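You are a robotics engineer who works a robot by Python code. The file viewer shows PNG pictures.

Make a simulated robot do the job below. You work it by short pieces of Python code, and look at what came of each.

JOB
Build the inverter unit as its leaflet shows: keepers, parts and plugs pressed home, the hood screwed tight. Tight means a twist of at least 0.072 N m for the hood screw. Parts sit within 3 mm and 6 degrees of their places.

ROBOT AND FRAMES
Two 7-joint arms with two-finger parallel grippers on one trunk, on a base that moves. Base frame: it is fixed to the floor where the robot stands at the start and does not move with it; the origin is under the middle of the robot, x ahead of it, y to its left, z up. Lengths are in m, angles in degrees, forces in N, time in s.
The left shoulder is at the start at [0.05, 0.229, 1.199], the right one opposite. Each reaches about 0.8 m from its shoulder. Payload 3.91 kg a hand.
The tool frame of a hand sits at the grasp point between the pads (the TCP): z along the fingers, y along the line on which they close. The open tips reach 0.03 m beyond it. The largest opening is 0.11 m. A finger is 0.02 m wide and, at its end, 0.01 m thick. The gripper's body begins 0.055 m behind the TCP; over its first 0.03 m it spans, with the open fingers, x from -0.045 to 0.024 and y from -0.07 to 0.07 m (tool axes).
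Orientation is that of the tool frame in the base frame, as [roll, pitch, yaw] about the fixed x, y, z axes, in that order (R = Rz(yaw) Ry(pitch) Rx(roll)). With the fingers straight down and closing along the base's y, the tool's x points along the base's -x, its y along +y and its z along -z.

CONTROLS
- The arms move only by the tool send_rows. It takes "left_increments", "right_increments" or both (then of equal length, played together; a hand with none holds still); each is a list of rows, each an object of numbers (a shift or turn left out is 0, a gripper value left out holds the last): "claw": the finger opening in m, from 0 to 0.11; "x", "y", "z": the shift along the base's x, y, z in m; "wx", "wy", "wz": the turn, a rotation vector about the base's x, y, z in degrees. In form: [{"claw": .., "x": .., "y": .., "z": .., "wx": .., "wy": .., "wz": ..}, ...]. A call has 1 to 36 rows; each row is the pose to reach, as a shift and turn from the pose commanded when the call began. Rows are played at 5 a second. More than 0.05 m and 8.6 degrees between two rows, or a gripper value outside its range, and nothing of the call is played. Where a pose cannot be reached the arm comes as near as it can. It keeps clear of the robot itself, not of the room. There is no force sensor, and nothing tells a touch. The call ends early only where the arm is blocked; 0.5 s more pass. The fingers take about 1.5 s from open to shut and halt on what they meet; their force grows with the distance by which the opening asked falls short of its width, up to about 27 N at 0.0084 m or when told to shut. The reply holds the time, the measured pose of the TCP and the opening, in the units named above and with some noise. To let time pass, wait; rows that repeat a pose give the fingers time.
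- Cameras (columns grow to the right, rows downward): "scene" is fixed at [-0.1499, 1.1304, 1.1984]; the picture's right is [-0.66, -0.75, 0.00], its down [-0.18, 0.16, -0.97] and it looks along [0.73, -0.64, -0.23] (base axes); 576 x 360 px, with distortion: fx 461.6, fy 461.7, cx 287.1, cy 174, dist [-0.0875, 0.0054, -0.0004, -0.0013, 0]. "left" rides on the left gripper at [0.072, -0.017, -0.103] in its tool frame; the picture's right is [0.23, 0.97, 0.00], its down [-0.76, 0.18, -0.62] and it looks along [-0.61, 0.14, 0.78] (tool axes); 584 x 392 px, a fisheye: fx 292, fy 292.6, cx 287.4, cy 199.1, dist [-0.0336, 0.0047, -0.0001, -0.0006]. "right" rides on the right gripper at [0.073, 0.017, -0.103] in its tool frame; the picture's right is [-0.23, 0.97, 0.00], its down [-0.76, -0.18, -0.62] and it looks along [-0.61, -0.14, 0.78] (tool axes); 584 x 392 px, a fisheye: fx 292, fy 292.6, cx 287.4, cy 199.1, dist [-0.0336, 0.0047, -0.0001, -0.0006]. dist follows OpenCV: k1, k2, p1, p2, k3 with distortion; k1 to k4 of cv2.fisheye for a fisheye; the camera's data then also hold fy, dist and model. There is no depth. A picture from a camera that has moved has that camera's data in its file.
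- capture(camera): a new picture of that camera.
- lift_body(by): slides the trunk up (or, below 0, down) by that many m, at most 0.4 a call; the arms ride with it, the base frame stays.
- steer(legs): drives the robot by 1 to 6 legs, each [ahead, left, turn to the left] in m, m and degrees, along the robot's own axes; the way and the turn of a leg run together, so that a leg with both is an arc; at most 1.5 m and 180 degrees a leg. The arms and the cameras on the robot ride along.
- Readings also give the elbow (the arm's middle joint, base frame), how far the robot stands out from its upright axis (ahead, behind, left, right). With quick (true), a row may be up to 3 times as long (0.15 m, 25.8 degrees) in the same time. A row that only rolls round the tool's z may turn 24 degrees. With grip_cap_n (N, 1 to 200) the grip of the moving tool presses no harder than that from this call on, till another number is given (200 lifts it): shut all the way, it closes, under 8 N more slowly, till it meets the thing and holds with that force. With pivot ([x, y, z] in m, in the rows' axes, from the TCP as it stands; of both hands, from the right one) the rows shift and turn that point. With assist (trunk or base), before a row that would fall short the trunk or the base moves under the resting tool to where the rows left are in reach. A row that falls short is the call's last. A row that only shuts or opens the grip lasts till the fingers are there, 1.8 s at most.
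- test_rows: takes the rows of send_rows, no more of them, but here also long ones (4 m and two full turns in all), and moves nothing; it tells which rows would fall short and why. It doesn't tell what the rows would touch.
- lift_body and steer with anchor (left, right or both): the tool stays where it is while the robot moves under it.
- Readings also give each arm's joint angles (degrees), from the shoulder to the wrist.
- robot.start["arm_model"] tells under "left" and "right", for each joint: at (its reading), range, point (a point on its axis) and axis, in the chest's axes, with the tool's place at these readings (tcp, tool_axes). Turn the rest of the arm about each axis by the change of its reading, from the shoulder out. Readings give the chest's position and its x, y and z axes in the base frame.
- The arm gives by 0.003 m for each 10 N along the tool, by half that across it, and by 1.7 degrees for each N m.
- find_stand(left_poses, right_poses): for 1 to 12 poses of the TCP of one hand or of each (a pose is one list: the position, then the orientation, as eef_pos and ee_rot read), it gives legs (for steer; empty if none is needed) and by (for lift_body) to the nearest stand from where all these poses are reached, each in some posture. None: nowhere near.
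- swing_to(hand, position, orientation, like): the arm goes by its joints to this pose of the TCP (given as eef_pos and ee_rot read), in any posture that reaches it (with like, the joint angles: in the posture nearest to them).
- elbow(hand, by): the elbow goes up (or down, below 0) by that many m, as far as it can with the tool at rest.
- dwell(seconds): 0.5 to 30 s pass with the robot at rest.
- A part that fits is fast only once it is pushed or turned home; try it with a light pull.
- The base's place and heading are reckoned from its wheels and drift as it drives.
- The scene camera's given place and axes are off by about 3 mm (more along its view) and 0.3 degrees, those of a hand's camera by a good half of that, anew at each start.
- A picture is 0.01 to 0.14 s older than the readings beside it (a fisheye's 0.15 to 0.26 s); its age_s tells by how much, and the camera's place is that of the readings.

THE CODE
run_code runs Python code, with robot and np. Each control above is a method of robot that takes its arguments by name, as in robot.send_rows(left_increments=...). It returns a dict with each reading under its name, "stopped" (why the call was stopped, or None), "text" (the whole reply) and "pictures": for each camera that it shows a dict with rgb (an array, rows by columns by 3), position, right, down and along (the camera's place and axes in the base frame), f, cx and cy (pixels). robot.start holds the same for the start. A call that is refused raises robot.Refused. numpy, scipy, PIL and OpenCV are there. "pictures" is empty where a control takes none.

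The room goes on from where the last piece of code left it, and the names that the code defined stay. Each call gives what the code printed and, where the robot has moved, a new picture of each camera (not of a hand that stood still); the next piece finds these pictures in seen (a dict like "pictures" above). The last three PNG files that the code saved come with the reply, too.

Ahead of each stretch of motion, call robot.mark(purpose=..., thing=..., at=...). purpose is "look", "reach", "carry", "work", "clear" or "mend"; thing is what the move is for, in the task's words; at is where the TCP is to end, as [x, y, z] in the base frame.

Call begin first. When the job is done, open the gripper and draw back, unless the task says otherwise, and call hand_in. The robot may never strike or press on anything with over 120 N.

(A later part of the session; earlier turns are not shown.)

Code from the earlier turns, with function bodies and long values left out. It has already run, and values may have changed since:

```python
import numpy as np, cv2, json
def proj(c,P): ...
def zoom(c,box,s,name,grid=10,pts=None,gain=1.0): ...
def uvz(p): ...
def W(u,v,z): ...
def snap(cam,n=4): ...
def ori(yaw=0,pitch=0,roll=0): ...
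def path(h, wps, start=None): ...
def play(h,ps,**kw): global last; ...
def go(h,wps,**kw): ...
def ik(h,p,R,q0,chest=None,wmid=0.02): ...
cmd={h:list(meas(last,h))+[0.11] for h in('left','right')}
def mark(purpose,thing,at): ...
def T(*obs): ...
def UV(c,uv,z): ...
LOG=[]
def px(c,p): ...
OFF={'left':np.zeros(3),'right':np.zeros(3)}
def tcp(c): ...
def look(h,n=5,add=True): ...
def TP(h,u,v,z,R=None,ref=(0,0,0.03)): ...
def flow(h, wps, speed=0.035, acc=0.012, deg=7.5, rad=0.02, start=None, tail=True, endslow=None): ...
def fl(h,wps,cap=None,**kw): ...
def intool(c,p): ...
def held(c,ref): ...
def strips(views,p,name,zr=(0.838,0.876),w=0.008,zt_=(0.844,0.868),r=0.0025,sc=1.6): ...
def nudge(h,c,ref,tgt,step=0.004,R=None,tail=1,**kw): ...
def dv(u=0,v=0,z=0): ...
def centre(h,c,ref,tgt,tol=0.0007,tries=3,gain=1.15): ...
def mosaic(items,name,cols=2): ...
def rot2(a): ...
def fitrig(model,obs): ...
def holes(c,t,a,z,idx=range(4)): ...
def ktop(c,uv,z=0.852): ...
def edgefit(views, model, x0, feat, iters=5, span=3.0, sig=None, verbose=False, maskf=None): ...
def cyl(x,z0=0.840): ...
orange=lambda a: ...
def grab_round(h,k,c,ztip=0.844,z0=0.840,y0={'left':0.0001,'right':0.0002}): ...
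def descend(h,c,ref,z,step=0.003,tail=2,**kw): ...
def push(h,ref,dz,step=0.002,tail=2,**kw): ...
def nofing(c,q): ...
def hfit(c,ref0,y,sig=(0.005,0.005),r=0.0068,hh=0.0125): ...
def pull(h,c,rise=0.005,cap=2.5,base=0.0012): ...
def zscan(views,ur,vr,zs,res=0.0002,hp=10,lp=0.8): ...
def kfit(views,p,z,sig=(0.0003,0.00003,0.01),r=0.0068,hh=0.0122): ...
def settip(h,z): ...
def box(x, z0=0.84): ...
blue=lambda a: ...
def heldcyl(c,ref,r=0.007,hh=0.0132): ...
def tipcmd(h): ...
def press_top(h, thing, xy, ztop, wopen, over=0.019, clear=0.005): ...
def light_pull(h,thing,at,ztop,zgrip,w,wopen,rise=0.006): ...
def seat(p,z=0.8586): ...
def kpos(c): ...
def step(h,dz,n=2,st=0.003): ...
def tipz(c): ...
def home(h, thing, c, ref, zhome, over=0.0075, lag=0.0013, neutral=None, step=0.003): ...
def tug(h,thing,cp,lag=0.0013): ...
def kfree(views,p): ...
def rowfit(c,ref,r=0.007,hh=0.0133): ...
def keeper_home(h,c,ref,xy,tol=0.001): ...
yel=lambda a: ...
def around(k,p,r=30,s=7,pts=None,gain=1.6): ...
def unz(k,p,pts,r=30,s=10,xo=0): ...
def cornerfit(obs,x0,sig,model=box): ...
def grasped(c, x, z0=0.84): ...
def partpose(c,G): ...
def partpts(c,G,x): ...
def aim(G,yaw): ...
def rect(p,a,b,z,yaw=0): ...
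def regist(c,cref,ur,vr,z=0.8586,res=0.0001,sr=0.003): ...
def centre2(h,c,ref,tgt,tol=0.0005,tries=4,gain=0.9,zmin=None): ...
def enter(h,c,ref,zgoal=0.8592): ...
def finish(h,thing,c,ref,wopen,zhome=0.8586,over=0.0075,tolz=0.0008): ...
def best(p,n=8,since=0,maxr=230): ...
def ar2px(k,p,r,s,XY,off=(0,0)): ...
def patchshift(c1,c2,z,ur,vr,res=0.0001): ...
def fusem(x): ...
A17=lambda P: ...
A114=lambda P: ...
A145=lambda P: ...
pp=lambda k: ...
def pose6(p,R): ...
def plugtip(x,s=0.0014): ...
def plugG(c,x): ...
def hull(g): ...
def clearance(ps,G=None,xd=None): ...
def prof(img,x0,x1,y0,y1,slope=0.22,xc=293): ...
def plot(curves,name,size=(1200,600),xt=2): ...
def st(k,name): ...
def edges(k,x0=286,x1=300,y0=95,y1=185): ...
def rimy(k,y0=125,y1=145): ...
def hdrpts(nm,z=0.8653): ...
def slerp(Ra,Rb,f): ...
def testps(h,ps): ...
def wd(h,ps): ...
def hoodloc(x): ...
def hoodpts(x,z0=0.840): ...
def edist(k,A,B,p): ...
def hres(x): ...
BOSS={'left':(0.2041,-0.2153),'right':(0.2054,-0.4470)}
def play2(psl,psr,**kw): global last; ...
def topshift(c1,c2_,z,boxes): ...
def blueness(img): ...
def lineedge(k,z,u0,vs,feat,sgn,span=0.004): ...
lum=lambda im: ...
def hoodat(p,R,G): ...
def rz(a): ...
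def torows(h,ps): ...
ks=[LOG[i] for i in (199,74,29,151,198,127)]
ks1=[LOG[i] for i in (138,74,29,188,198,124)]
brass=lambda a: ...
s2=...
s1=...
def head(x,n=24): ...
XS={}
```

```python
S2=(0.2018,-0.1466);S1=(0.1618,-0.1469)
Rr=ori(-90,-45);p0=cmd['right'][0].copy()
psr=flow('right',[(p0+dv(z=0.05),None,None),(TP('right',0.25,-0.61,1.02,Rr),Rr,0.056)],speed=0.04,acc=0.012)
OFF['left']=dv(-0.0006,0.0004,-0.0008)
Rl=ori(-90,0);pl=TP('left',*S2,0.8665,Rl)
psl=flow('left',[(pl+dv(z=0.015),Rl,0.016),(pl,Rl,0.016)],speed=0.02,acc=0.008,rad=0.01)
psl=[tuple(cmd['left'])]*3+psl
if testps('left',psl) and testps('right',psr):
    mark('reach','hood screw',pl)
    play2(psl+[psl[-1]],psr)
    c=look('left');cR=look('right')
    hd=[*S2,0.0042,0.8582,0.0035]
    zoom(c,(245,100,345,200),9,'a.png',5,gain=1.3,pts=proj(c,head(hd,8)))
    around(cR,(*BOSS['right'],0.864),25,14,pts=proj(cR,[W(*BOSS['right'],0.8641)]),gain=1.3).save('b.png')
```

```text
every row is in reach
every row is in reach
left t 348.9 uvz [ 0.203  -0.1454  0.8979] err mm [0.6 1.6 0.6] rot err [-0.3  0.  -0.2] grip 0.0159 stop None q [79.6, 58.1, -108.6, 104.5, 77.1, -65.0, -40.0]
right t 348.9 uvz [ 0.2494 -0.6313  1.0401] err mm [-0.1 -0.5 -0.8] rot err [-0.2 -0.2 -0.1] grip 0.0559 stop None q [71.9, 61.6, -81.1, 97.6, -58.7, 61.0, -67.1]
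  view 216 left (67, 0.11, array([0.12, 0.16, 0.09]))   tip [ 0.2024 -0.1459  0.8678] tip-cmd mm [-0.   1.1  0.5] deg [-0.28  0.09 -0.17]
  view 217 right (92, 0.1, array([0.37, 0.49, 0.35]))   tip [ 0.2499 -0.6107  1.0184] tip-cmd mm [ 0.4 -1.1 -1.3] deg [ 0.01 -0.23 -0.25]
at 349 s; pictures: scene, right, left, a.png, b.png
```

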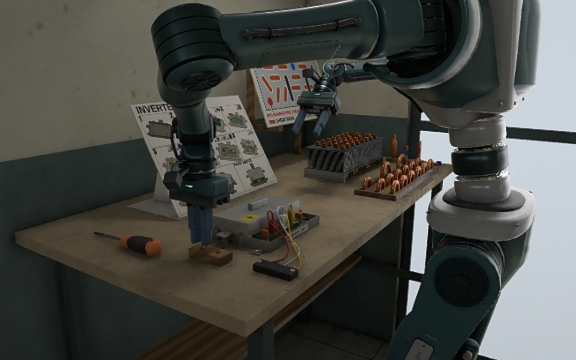

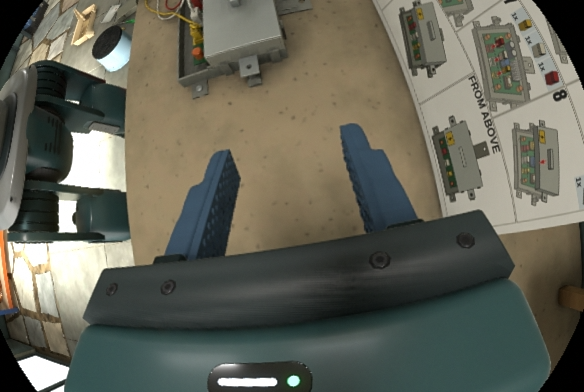

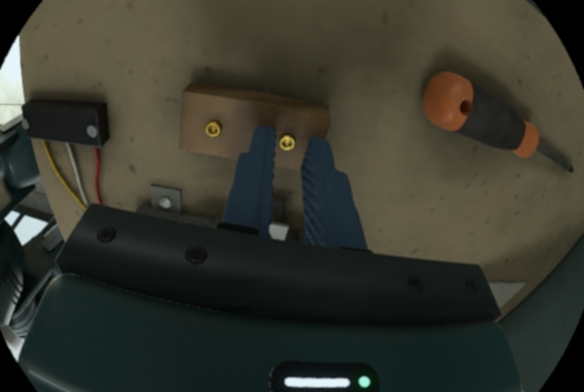

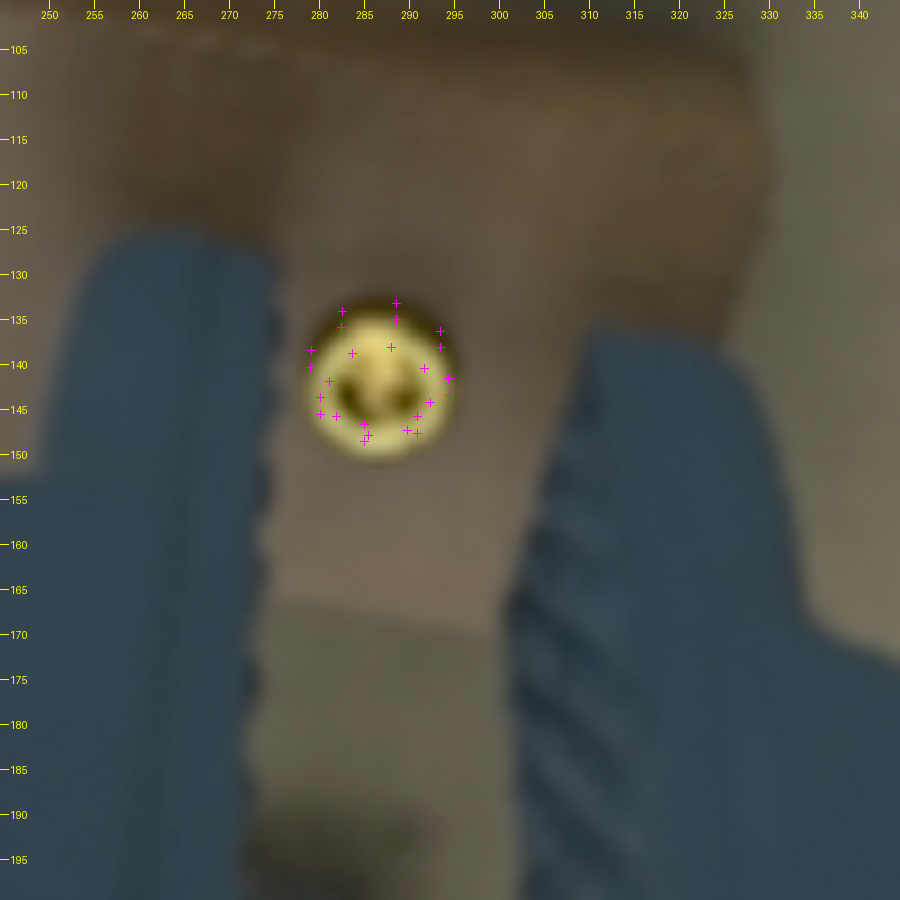

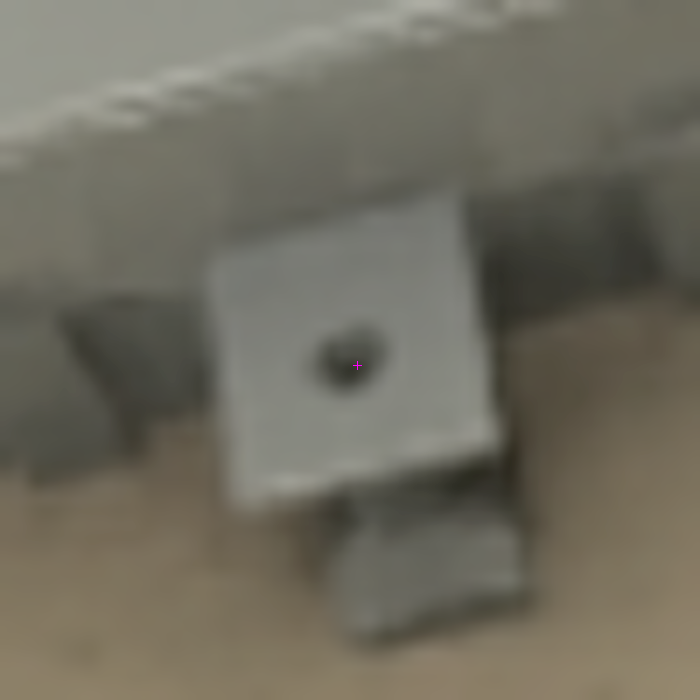

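```python
h='left';tg=np.r_[S2,0.8583];d=tg-held(c,[0,0,0.03]);d[:2]*=0.8;print(d)
go(h,[(cmd[h][0]+dv(d[0],d[1],d[2]+0.003),None,None,0.004),(cmd[h][0]+dv(*d),None,None,0.002),(None,None,None),(None,None,None)])
cg=look(h)
zoom(cg,(245,100,345,200),9,'a.png',5,gain=1.3,pts=proj(cg,head(hd,8)))
```

```text
[-0.00048 -0.00056 -0.0095 ]
left t 350.2 uvz [ 0.2014 -0.1497  0.8875] err mm [-0.5 -2.1 -0.3] rot err [-0.2 -0.1 -0.2] grip 0.0158 stop None q [78.5, 57.3, -108.8, 103.8, 76.1, -64.0, -39.4]
  view 218 left (62, 0.11, array([0.12, 0.15, 0.08]))   tip [ 0.2018 -0.1479  0.8583] tip-cmd mm [-0.1 -0.4  0.5] deg [-0.26 -0.02 -0.14]
at 350 s; pictures: scene, left, a.png
```

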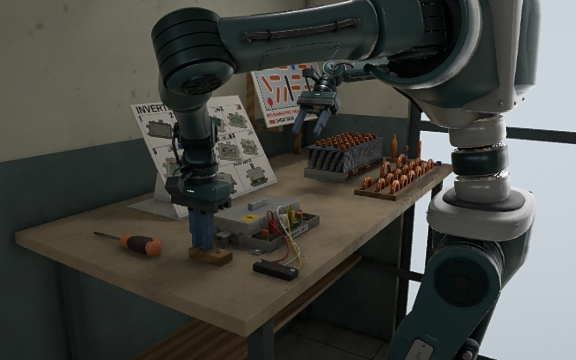

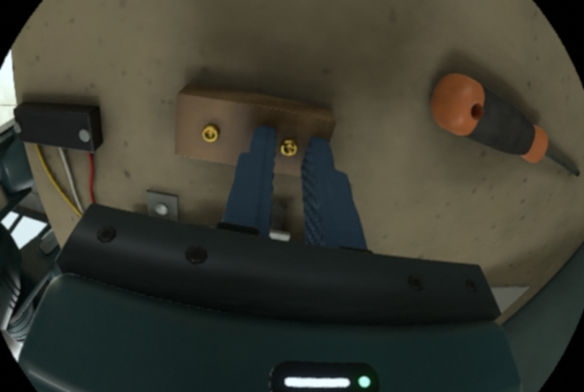

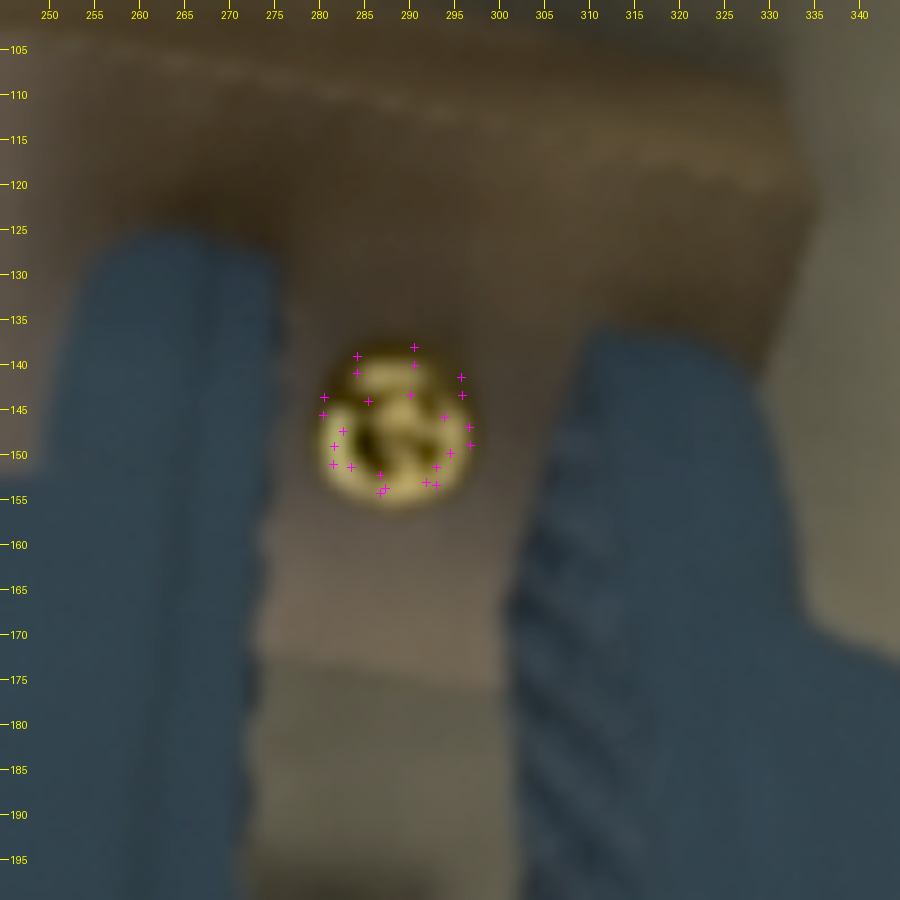

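```python
go(h,[(None,None,0.0),(None,None,None)],grip_cap_n=15)
c2=look(h)
zoom(c2,(255,115,325,185),13,'a.png',5,gain=1.3,pts=proj(c2,head(hd,8)))
```

```text
left t 351.2 uvz [ 0.201  -0.1484  0.8882] err mm [-0.9 -0.8  0.4] rot err [-0.2 -0.2 -0.3] grip 0.0079 stop None q [78.4, 57.2, -108.8, 103.9, 75.9, -64.0, -39.3]
  view 219 left (59, 0.1, array([0.13, 0.15, 0.09]))   tip [ 0.2011 -0.1486  0.8583] tip-cmd mm [-0.9 -1.   0.5] deg [-0.17 -0.03 -0.3 ]
at 351 s; pictures: scene, left, a.png
```

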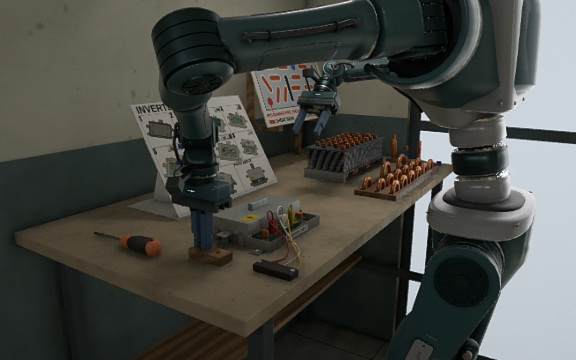

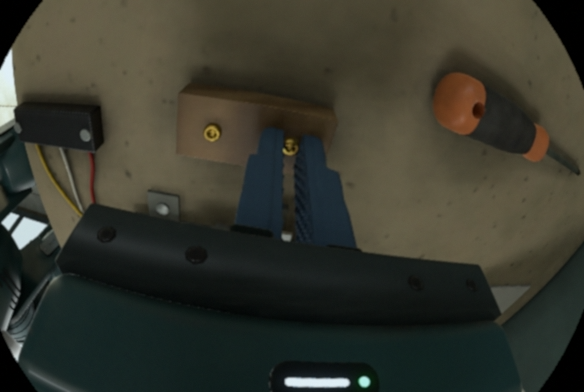

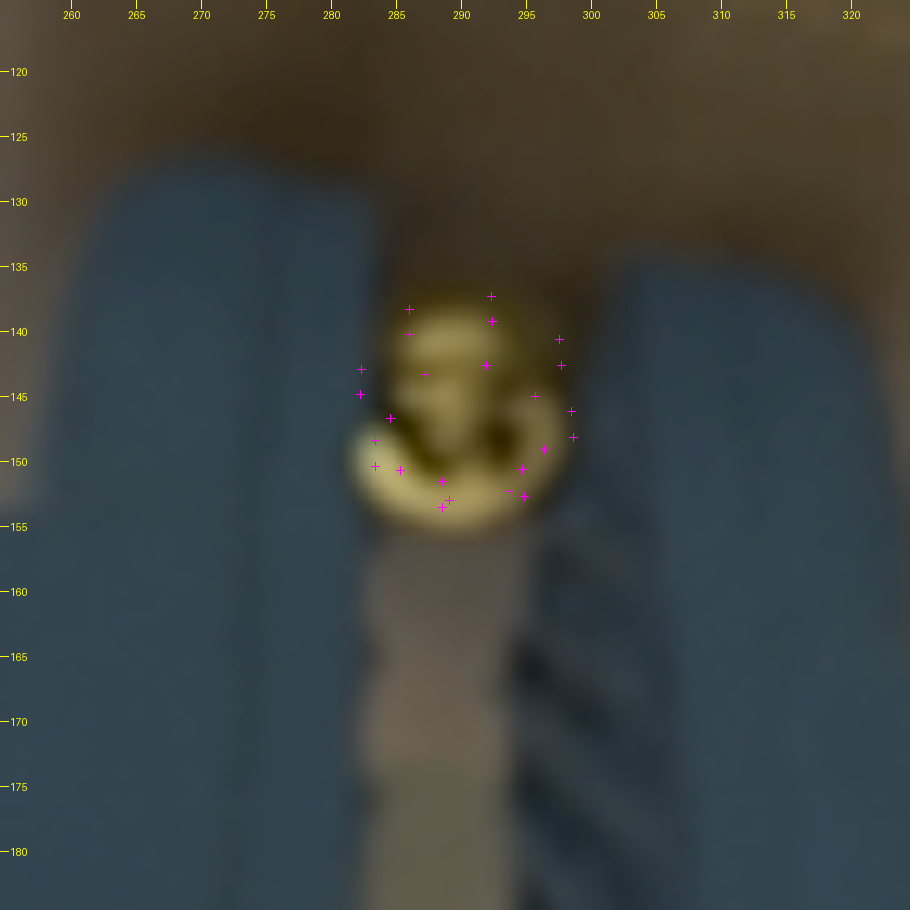

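```python
ref=intool(c2,(S2[0]-0.0003,S2[1],0.8573));print(ref*1000)
p0=cmd[h][0].copy();Rl2=ori(-72,0);OFF['left']=dv(-0.0004,0.0,0.0)
pt=TP(h,*BOSS['left'],0.884,Rl2,ref)
ps=path(h,[(p0+dv(0.0003,0.0003,0.004),None,None,0.004),(p0+dv(0.0003,0.0003,0.018),None,None,0.007)])
ps+=flow(h,[(p0+dv(z=0.032),None,None),(pt+dv(v=0.01,z=0.005),Rl2,None),(pt,Rl2,None)],speed=0.02,acc=0.008,rad=0.008,start=ps[-1])
if testps(h,ps):
    mark('carry','hood screw',pt)
    play(h,ps+[ps[-1]])
    c=look(h);print(held(c,ref))
    P,R=tcp(c);ax=[P+R.apply(ref+np.array([0,0,d])) for d in(-0.004,0,0.004,0.008,0.012,0.016)]
    zoom(c,(255,105,325,175),13,'a.png',5,gain=1.3,pts=np.r_[proj(c,ax),proj(c,[W(*BOSS['left'],0.8641)])])
    s=snap('scene',10);zoom(s,(195,205,255,265),15,'c.png',5,gain=1.7)
```

```text
[ 1.97410793  0.4272311  31.0359774 ]
every row is in reach
left t 354.1 uvz [ 0.2051 -0.2185  0.9163] err mm [ 0.4 -1.2  1.3] rot err [ 0.1 -0.1 -0.3] grip 0.0079 stop None q [80.3, 48.9, -106.1, 106.9, 76.1, -69.6, -10.9]
  view 220 left (69, 0.09, array([0.14, 0.17, 0.12]))   tip [ 0.2047 -0.2178  0.8853] tip-cmd mm [-0.  -0.5  0.3] deg [ 0.02 -0.22 -0.35]
[ 0.2045 -0.2158  0.8843]
at 354 s; pictures: scene, left, a.png, c.png
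```

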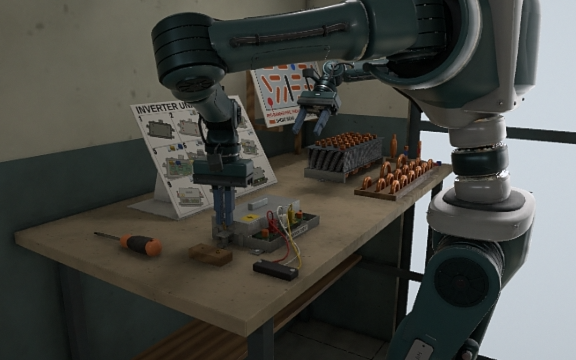

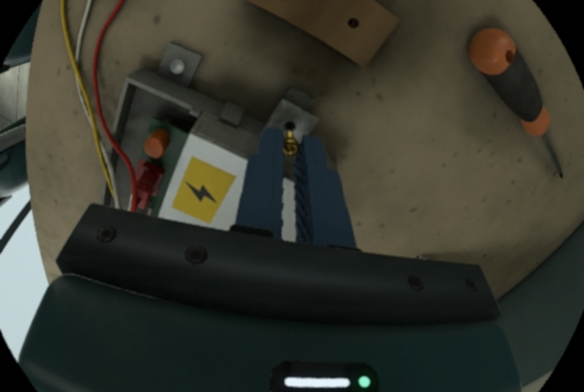

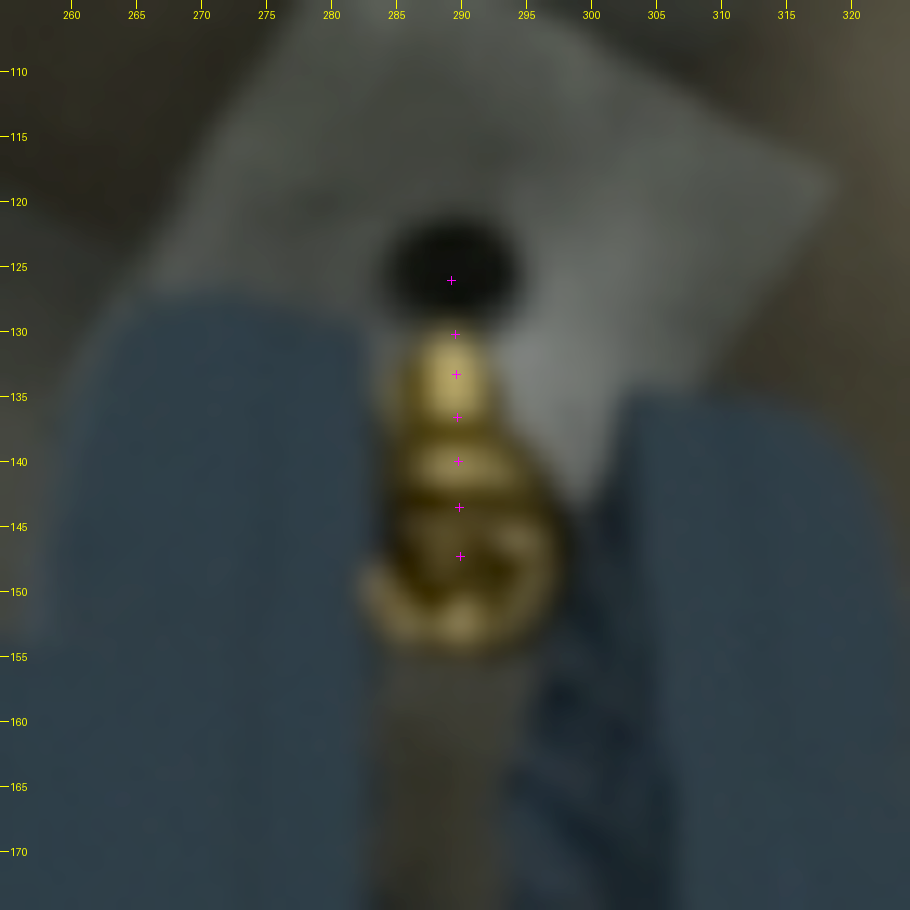

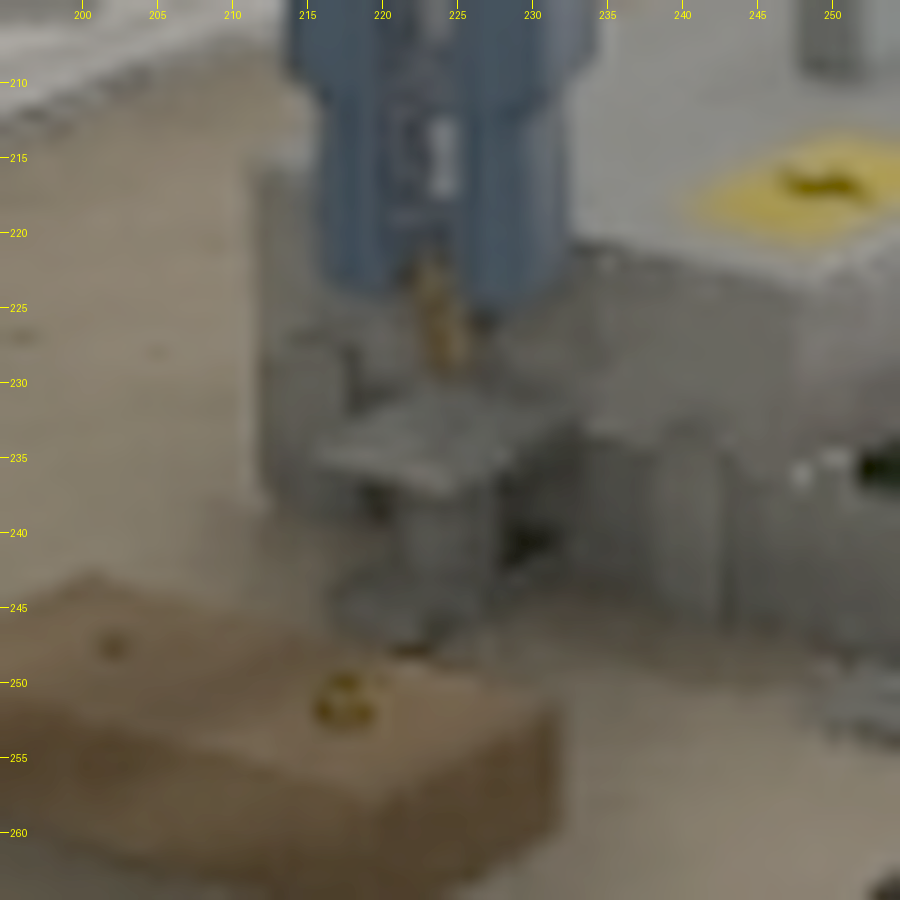

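```python
reft=ref+np.array([0,0,0.012])
Rl2=ori(-88,0);pt=W(*BOSS['left'],0.8660)-Rl2.apply(reft)-dv(0,-0.0003,0.0004)
mark('carry','hood screw',pt-dv(z=0.005))
go(h,[(pt,Rl2,None,0.003,6),(None,None,None),(None,None,None)])
c=look(h);print(held(c,reft))
def axpts(c,ref,ds=(-0.004,0,0.004,0.008,0.012)): P,R=tcp(c);return [P+R.apply(ref+np.array([0,0,d])) for d in ds]
zoom(c,(255,105,325,175),13,'a.png',5,gain=1.5,pts=np.r_[proj(c,axpts(c,ref)),proj(c,[W(*BOSS['left'],0.8641)])])
```

```text
left t 355.2 uvz [ 0.2041 -0.2161  0.9089] err mm [0.4 0.9 0.3] rot err [-0.1 -0.3 -0.2] grip 0.0079 stop None q [79.9, 48.8, -106.9, 106.5, 75.7, -68.6, -26.8]
  view 221 left (58, 0.08, array([0.15, 0.2 , 0.14]))   tip [ 0.204  -0.2165  0.879 ] tip-cmd mm [0.3 0.5 0.3] deg [-0.05 -0.22 -0.09]
[ 0.2044 -0.2145  0.8659]
at 355 s; pictures: scene, left, a.png
```

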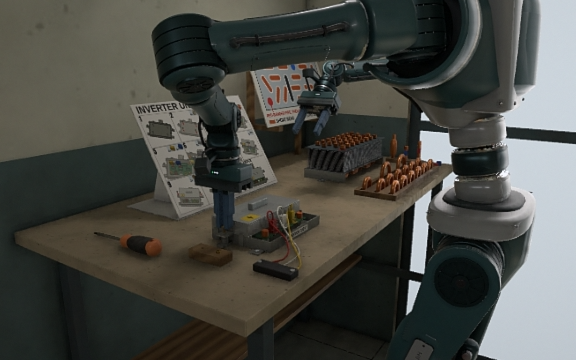

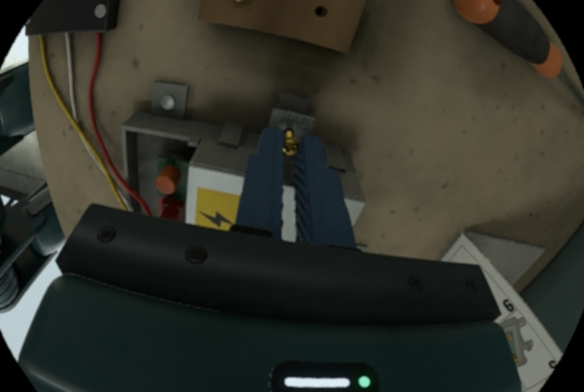

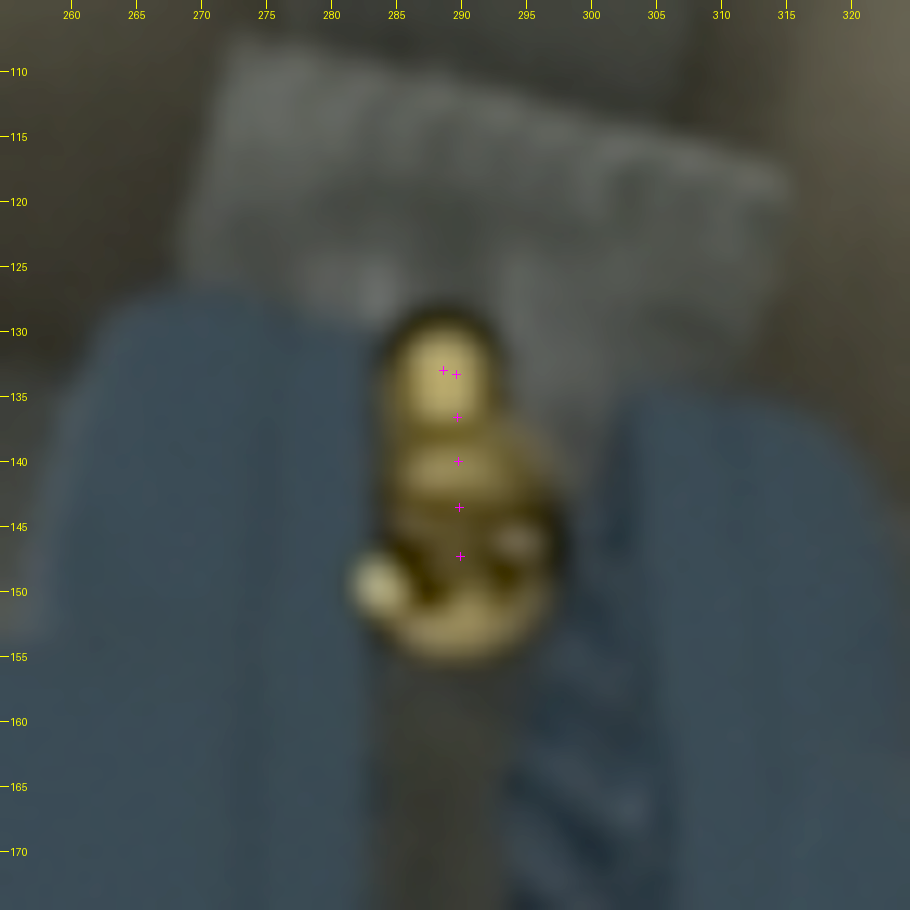

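```python
pb=cmd[h][0].copy()
go(h,[(pb+dv(0,-0.0005,-0.0015),None,None),(pb+dv(0,-0.0005,-0.0065),None,None,0.0013),(None,None,None),(None,None,None)])
c=look(h);print(held(c,reft))
zoom(c,(255,105,325,175),13,'a.png',5,gain=1.5,pts=np.r_[proj(c,axpts(c,ref)),proj(c,[W(*BOSS['left'],0.8641)])])
```

```text
left t 356.7 uvz [ 0.2038 -0.2169  0.9018] err mm [ 0.1  0.6 -0.3] rot err [-0.1 -0.3 -0.1] grip 0.0079 stop None q [79.1, 48.4, -107.1, 105.8, 75.0, -67.8, -26.6]
  view 222 left (55, 0.1, array([0.16, 0.21, 0.15]))   tip [ 0.2036 -0.2172  0.8716] tip-cmd mm [-0.1  0.3 -0.5] deg [-0.09 -0.22 -0.12]
[ 0.204  -0.2152  0.8586]
at 357 s; pictures: scene, left, a.png
```

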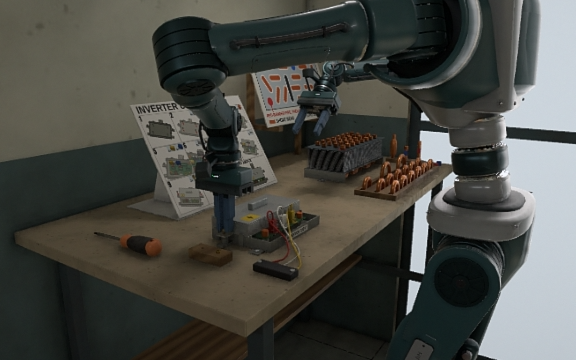

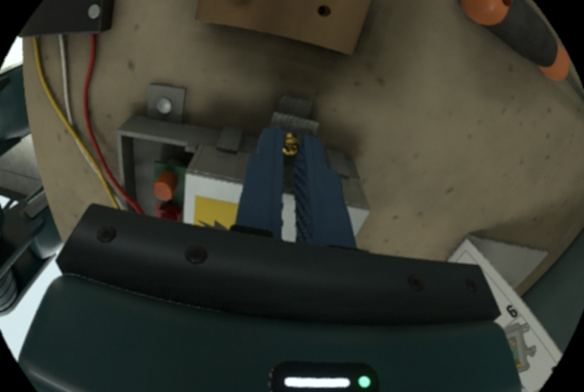

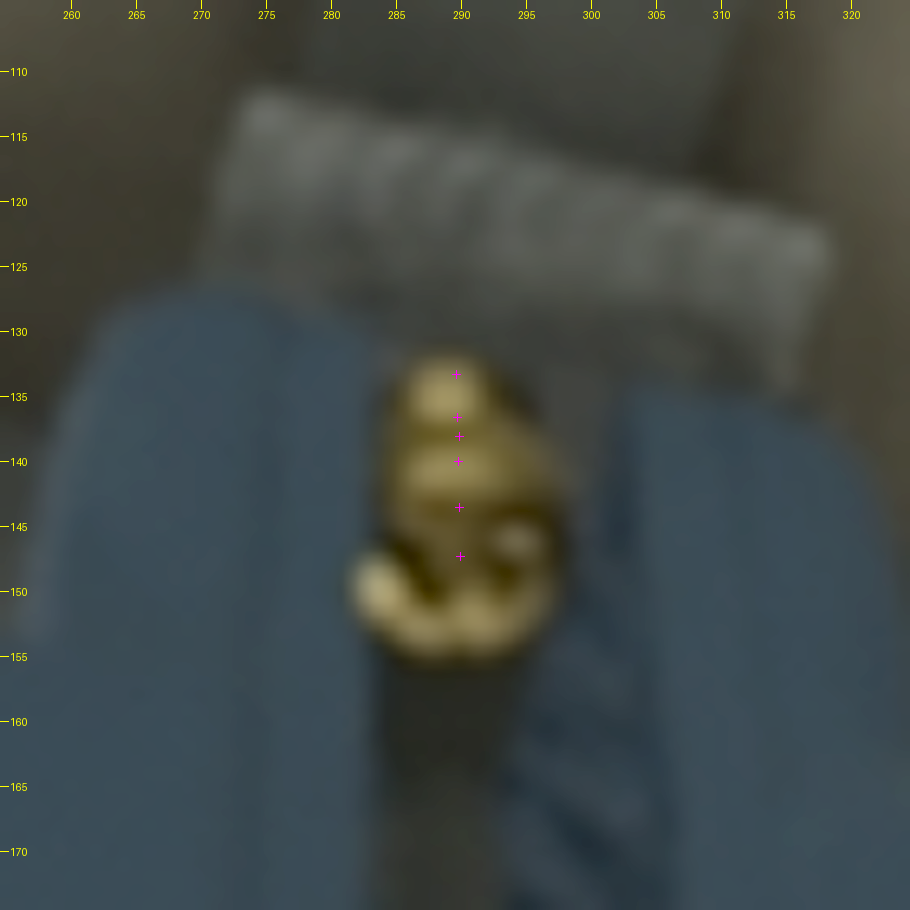

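```python
go(h,[(cmd[h][0]+dv(0,0,-0.0045),None,None,0.0015),(None,None,None),(None,None,None)])
c=look(h);print(held(c,reft))
zoom(c,(255,105,325,175),13,'a.png',5,gain=1.5,pts=np.r_[proj(c,axpts(c,ref)),proj(c,[W(*BOSS['left'],0.8641)])])
```

```text
left t 357.8 uvz [ 0.2038 -0.217   0.8989] err mm [0.1 0.5 1.3] rot err [-0.1 -0.3 -0.1] grip 0.0078 stop None q [78.7, 48.2, -107.2, 105.5, 74.7, -67.5, -26.6]
  view 223 left (56, 0.08, array([0.15, 0.19, 0.13]))   tip [ 0.2041 -0.2174  0.8687] tip-cmd mm [0.4 0.1 1. ] deg [-0.08 -0.29 -0.13]
[ 0.2045 -0.2154  0.8556]
at 358 s; pictures: scene, a.png
```

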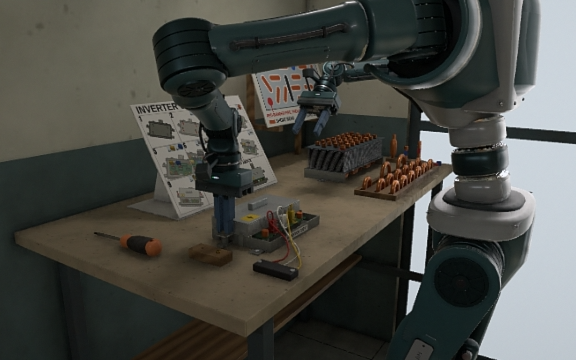

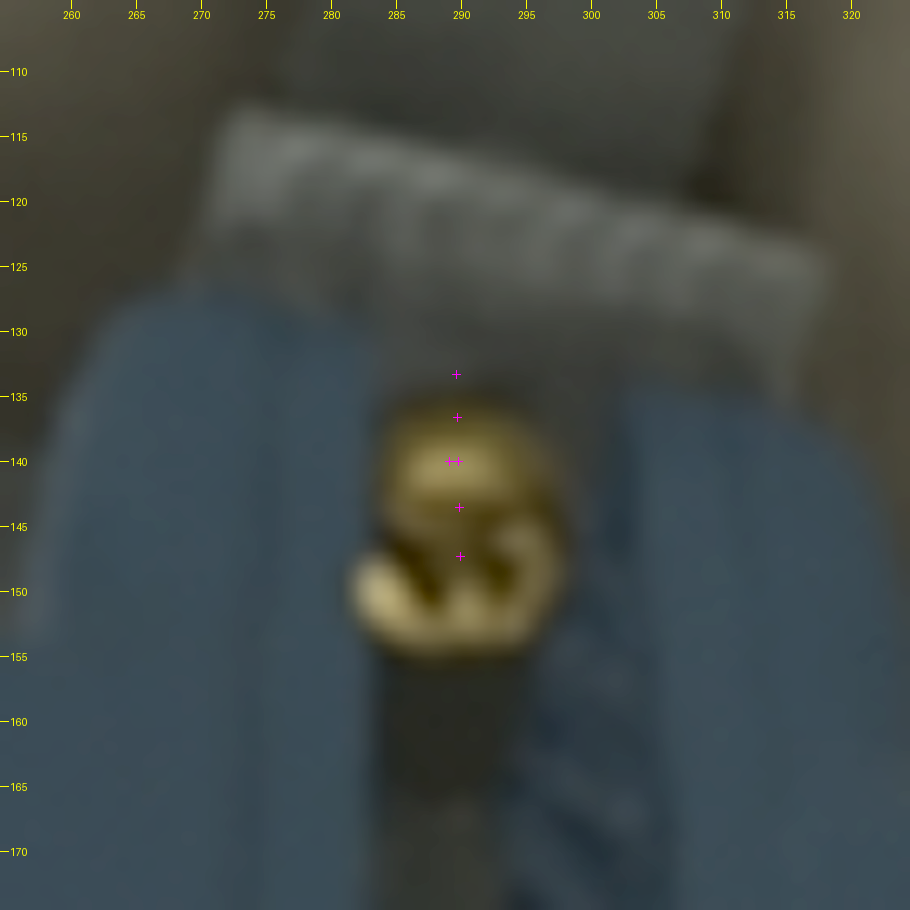

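```python
mark('clear','hood screw',cmd[h][0]+dv(z=0.001))
go(h,[(None,None,0.016),(cmd[h][0]+dv(z=0.001),None,None)])
cr=look(h)
hdL=[*BOSS['left'],0.0042,0.8676,0.004]
zoom(cr,(255,105,325,175),13,'a.png',5,gain=1.5,pts=proj(cr,head(hdL,8)))
Rl=ori(-90,0);pl=TP('left',*S1,0.8583,Rl)
for yw in (80,90):
    R=ori(yw,0);print(yw,ik('left',TP('left',*BOSS['right'],0.87,R),R,[70,10,-100,90,70,-70,150]))
for yw in (-90,90):
    R=ori(yw,0);print(yw,ik('left',TP('left',*S1,0.86,R),R,[78,57,-108,104,76,-64,-40 if yw<0 else 140]))
```

```text
left t 358.7 uvz [ 0.2029 -0.218   0.8982] err mm [-0.8 -0.5 -0.4] rot err [-0.3 -0.2 -0.2] grip 0.0164 stop None q [78.6, 48.2, -107.1, 105.5, 75.0, -67.5, -26.7]
  view 224 left (53, 0.09, array([0.15, 0.2 , 0.15]))   tip [ 0.2038 -0.2173  0.8673] tip-cmd mm [ 0.   0.2 -1.3] deg [-0.27 -0.02 -0.13]
80 (array([ 62.,  11., -85.,  87.,  62., -87., 155.]), 0.0)
90 (array([ 54.,  10., -76.,  87.,  55., -94., 161.]), 0.0)
-90 (array([ 59.,  63., -87., 112.,  67., -72., -38.]), 0.0)
90 (array([ 56.,  63., -84., 112.,  66., -74., 142.]), 0.0)
at 359 s; pictures: scene, left, a.png
```

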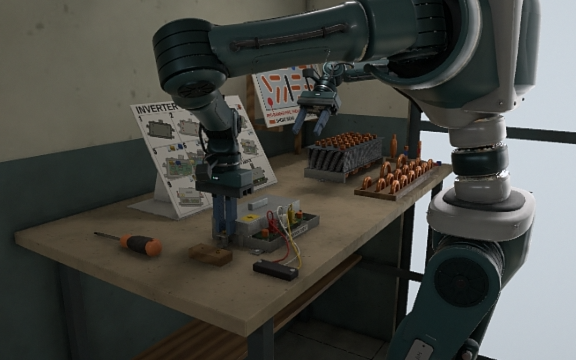

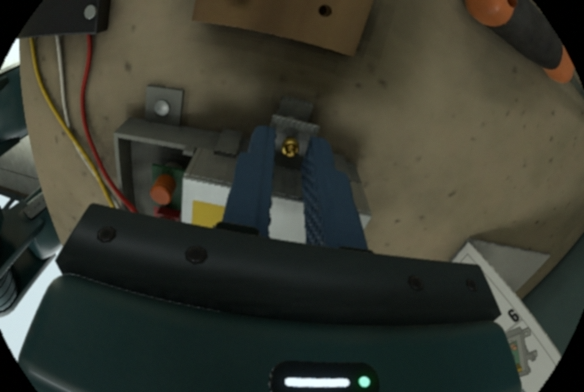

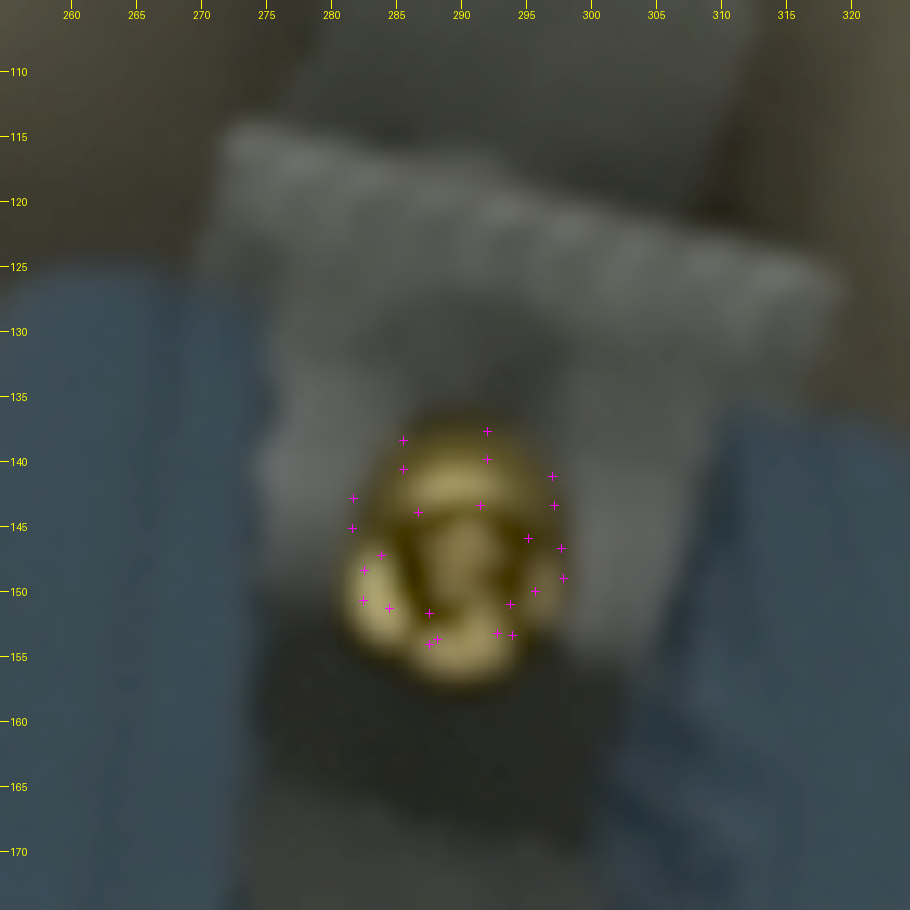

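```python
def headc(k,p,r=14):
    q=px(k,p);x0,y0=(q-r).astype(int);f=cv2.GaussianBlur(brass(k['rgb'].astype(float)),(0,0),0.7)[y0:y0+2*r,x0:x0+2*r];t=(np.median(f)+np.percentile(f,97))/2;m=np.clip((f-t)/(0.3*(f.max()-t))+0.5,0,1)
    Y,X=np.mgrid[:2*r,:2*r];return np.array([x0+(m*X).sum()/m.sum(),y0+(m*Y).sum()/m.sum()])
for i in (216,218):
    print([UV(LOG[i],headc(LOG[i],(*S,0.8595)),0.8590) for S in(S1,S2)])
Rl=ori(-90,0);OFF['left']=dv(-0.0002,0.0,0.0);pl=TP(h,S1[0],S1[1]-0.0018,0.8592,Rl);p0=cmd[h][0].copy()
ps=flow(h,[(p0+dv(v=0.002,z=0.022),None,None),(pl+dv(z=0.028),Rl,None),(pl,Rl,None)],speed=0.025,acc=0.008,rad=0.008,endslow=0.004)
if testps(h,ps):
    mark('reach','hood screw',pl)
    play(h,ps+[ps[-1]],grip_cap_n=15)
    cg=look(h);hd=[*S1,0.0042,0.8582,0.0035]
    zoom(cg,(245,100,345,200),9,'a.png',5,gain=1.3,pts=proj(cg,head(hd,8)))
```

```text
[array([ 0.1618, -0.1467,  0.859 ]), array([ 0.2019, -0.1466,  0.859 ])]
[array([ 0.1617, -0.1466,  0.859 ]), array([ 0.2017, -0.1463,  0.859 ])]
every row is in reach
left t 361.2 uvz [ 0.1622 -0.1497  0.89  ] err mm [ 0.2 -1.   0.8] rot err [ 0.2  0.1 -0.1] grip 0.0164 stop None q [78.7, 61.9, -110.7, 112.7, 71.7, -64.5, -33.9]
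  view 225 left (53, 0.11, array([0.13, 0.18, 0.09]))   tip [ 0.1621 -0.1485  0.8595] tip-cmd mm [0.1 0.2 0.3] deg [0.14 0.07 0.02]
at 361 s; pictures: scene, left, a.png
```

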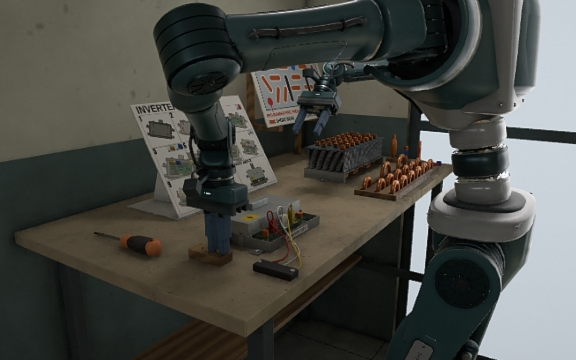

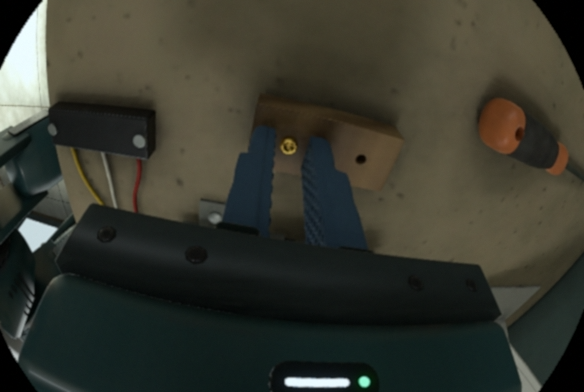

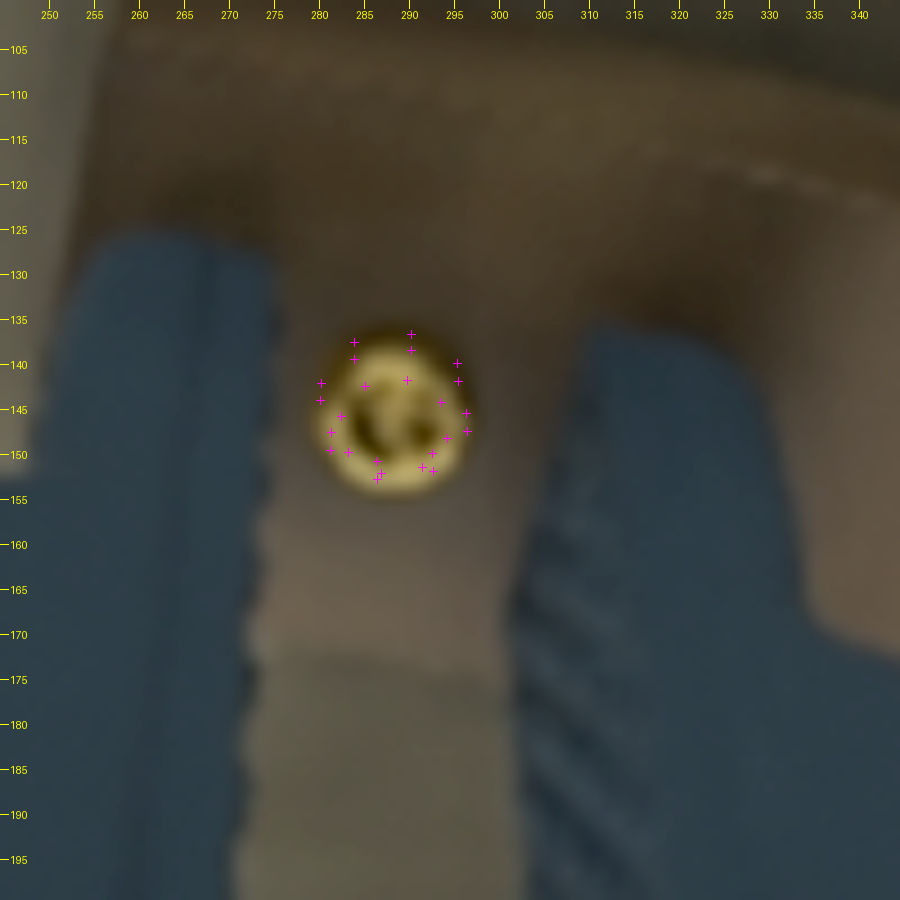

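```python
go(h,[(cmd[h][0]+dv(-0.0004,0,-0.0012),None,None),(None,None,None),(None,None,0.0),(None,None,None)],grip_cap_n=15)
c2=look(h)
zoom(c2,(255,115,325,185),13,'a.png',5,gain=1.3,pts=proj(c2,head(hd,8)))
ref=intool(c2,(S1[0]-0.0002,S1[1]+0.0002,0.8573));print(ref*1000)
```

```text
left t 362.5 uvz [ 0.1605 -0.1479  0.8888] err mm [-1.1  0.8  0.8] rot err [ 0.1  0.  -0.4] grip 0.0086 stop None q [78.5, 61.9, -110.7, 112.7, 71.6, -64.3, -34.2]
  view 226 left (53, 0.12, array([0.13, 0.17, 0.09]))   tip [ 0.1616 -0.1485  0.8584] tip-cmd mm [0.  0.2 0.4] deg [ 0.08  0.06 -0.4 ]
[ 1.81042212 -0.05530696 31.07733293]
at 363 s; pictures: scene, left, a.png
```

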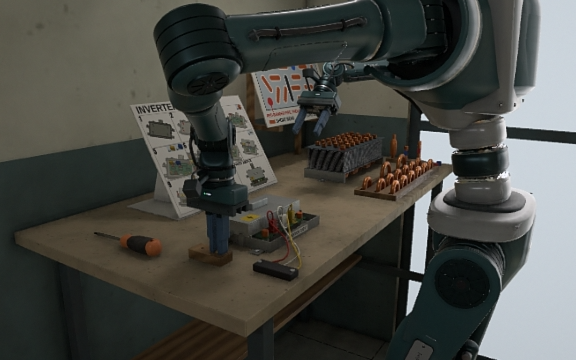

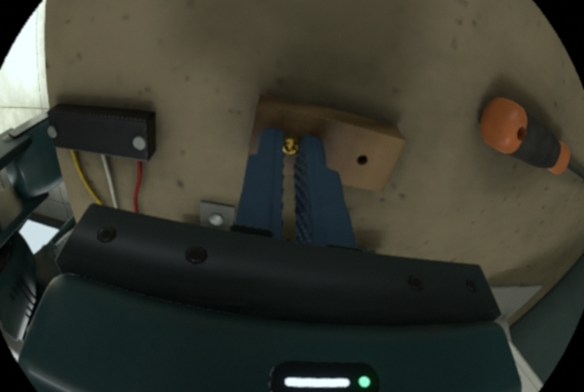

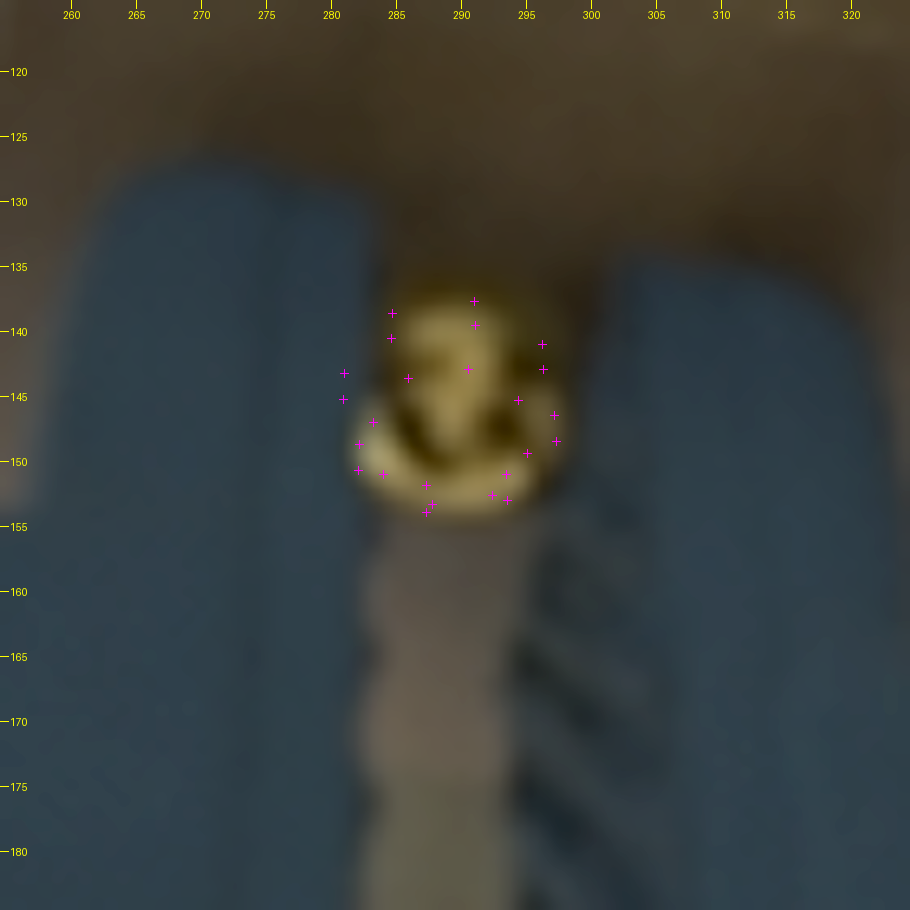

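```python
ref=np.array([0.0023,0.0001,0.0310]);reft=ref+np.array([0,0,0.012])
p0=cmd[h][0].copy();Rl2=ori(-90,0);OFF['left']=dv(-0.0003,0.0,0.0)
pt=TP(h,*BOSS['right'],0.8705,Rl2,reft);zc=p0[2]+0.073
ps=path(h,[(p0+dv(z=0.004),None,None,0.004),(p0+dv(z=0.018),None,None,0.007)])
ps+=flow(h,[(W(0.175,-0.165,zc),None,None),(W(0.205,-0.452,zc),Rl2,None),(pt+dv(v=-0.001,z=0.02),Rl2,None),(pt,Rl2,None)],speed=0.04,acc=0.012,rad=0.016,start=ps[-1])
print(np.array([uvz(p+R.apply(reft)) for p,R,g in ps]).round(3).tolist())
if testps(h,ps):
    mark('carry','hood screw',pt)
    play(h,ps+[ps[-1]])
    c=look(h);print(held(c,reft))
    zoom(c,(255,105,325,175),13,'a.png',5,gain=1.3,pts=np.r_[proj(c,axpts(c,ref)),proj(c,[W(*BOSS['right'],0.8641)])])
    cR=look('right')
    around(cR,(*BOSS['right'],0.87),25,14,pts=np.r_[proj(cR,[W(*BOSS['right'],0.8641)]),proj(cR,axpts(c,ref))],gain=1.3).save('b.png')
```

```text
[[0.162, -0.146, 0.849], [0.162, -0.146, 0.856], [0.162, -0.146, 0.863], [0.164, -0.149, 0.873], [0.169, -0.156, 0.894], [0.176, -0.171, 0.917], [0.18, -0.206, 0.918], [0.184, -0.243, 0.918], [0.187, -0.279, 0.918], [0.191, -0.316, 0.918], [0.195, -0.352, 0.918], [0.199, -0.389, 0.918], [0.202, -0.423, 0.918], [0.205, -0.447, 0.914], [0.206, -0.448, 0.895], [0.206, -0.448, 0.88], [0.206, -0.447, 0.872], [0.206, -0.447, 0.87], [0.206, -0.447, 0.87]]
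every row is in reach
left t 366.6 uvz [ 0.2053 -0.4477  0.9116] err mm [-0.3  1.6 -1.9] rot err [ 0.  -0.  -0.4] grip 0.0086 stop None q [78.8, 10.1, -103.9, 88.0, 79.0, -73.9, -9.4]
  view 227 left (56, 0.11, array([0.2 , 0.22, 0.11]))   tip [ 0.2058 -0.4482  0.8833] tip-cmd mm [ 0.2  1.1 -0.2] deg [-0.07 -0.09 -0.41]
[ 0.2059 -0.4459  0.8703]
  view 228 right (90, 0.1, array([0.37, 0.5 , 0.35]))   tip [ 0.2497 -0.6111  1.0191] tip-cmd mm [ 0.2 -1.5 -0.6] deg [-0.08 -0.13 -0.23]
at 367 s; pictures: scene, left, a.png, b.png
```

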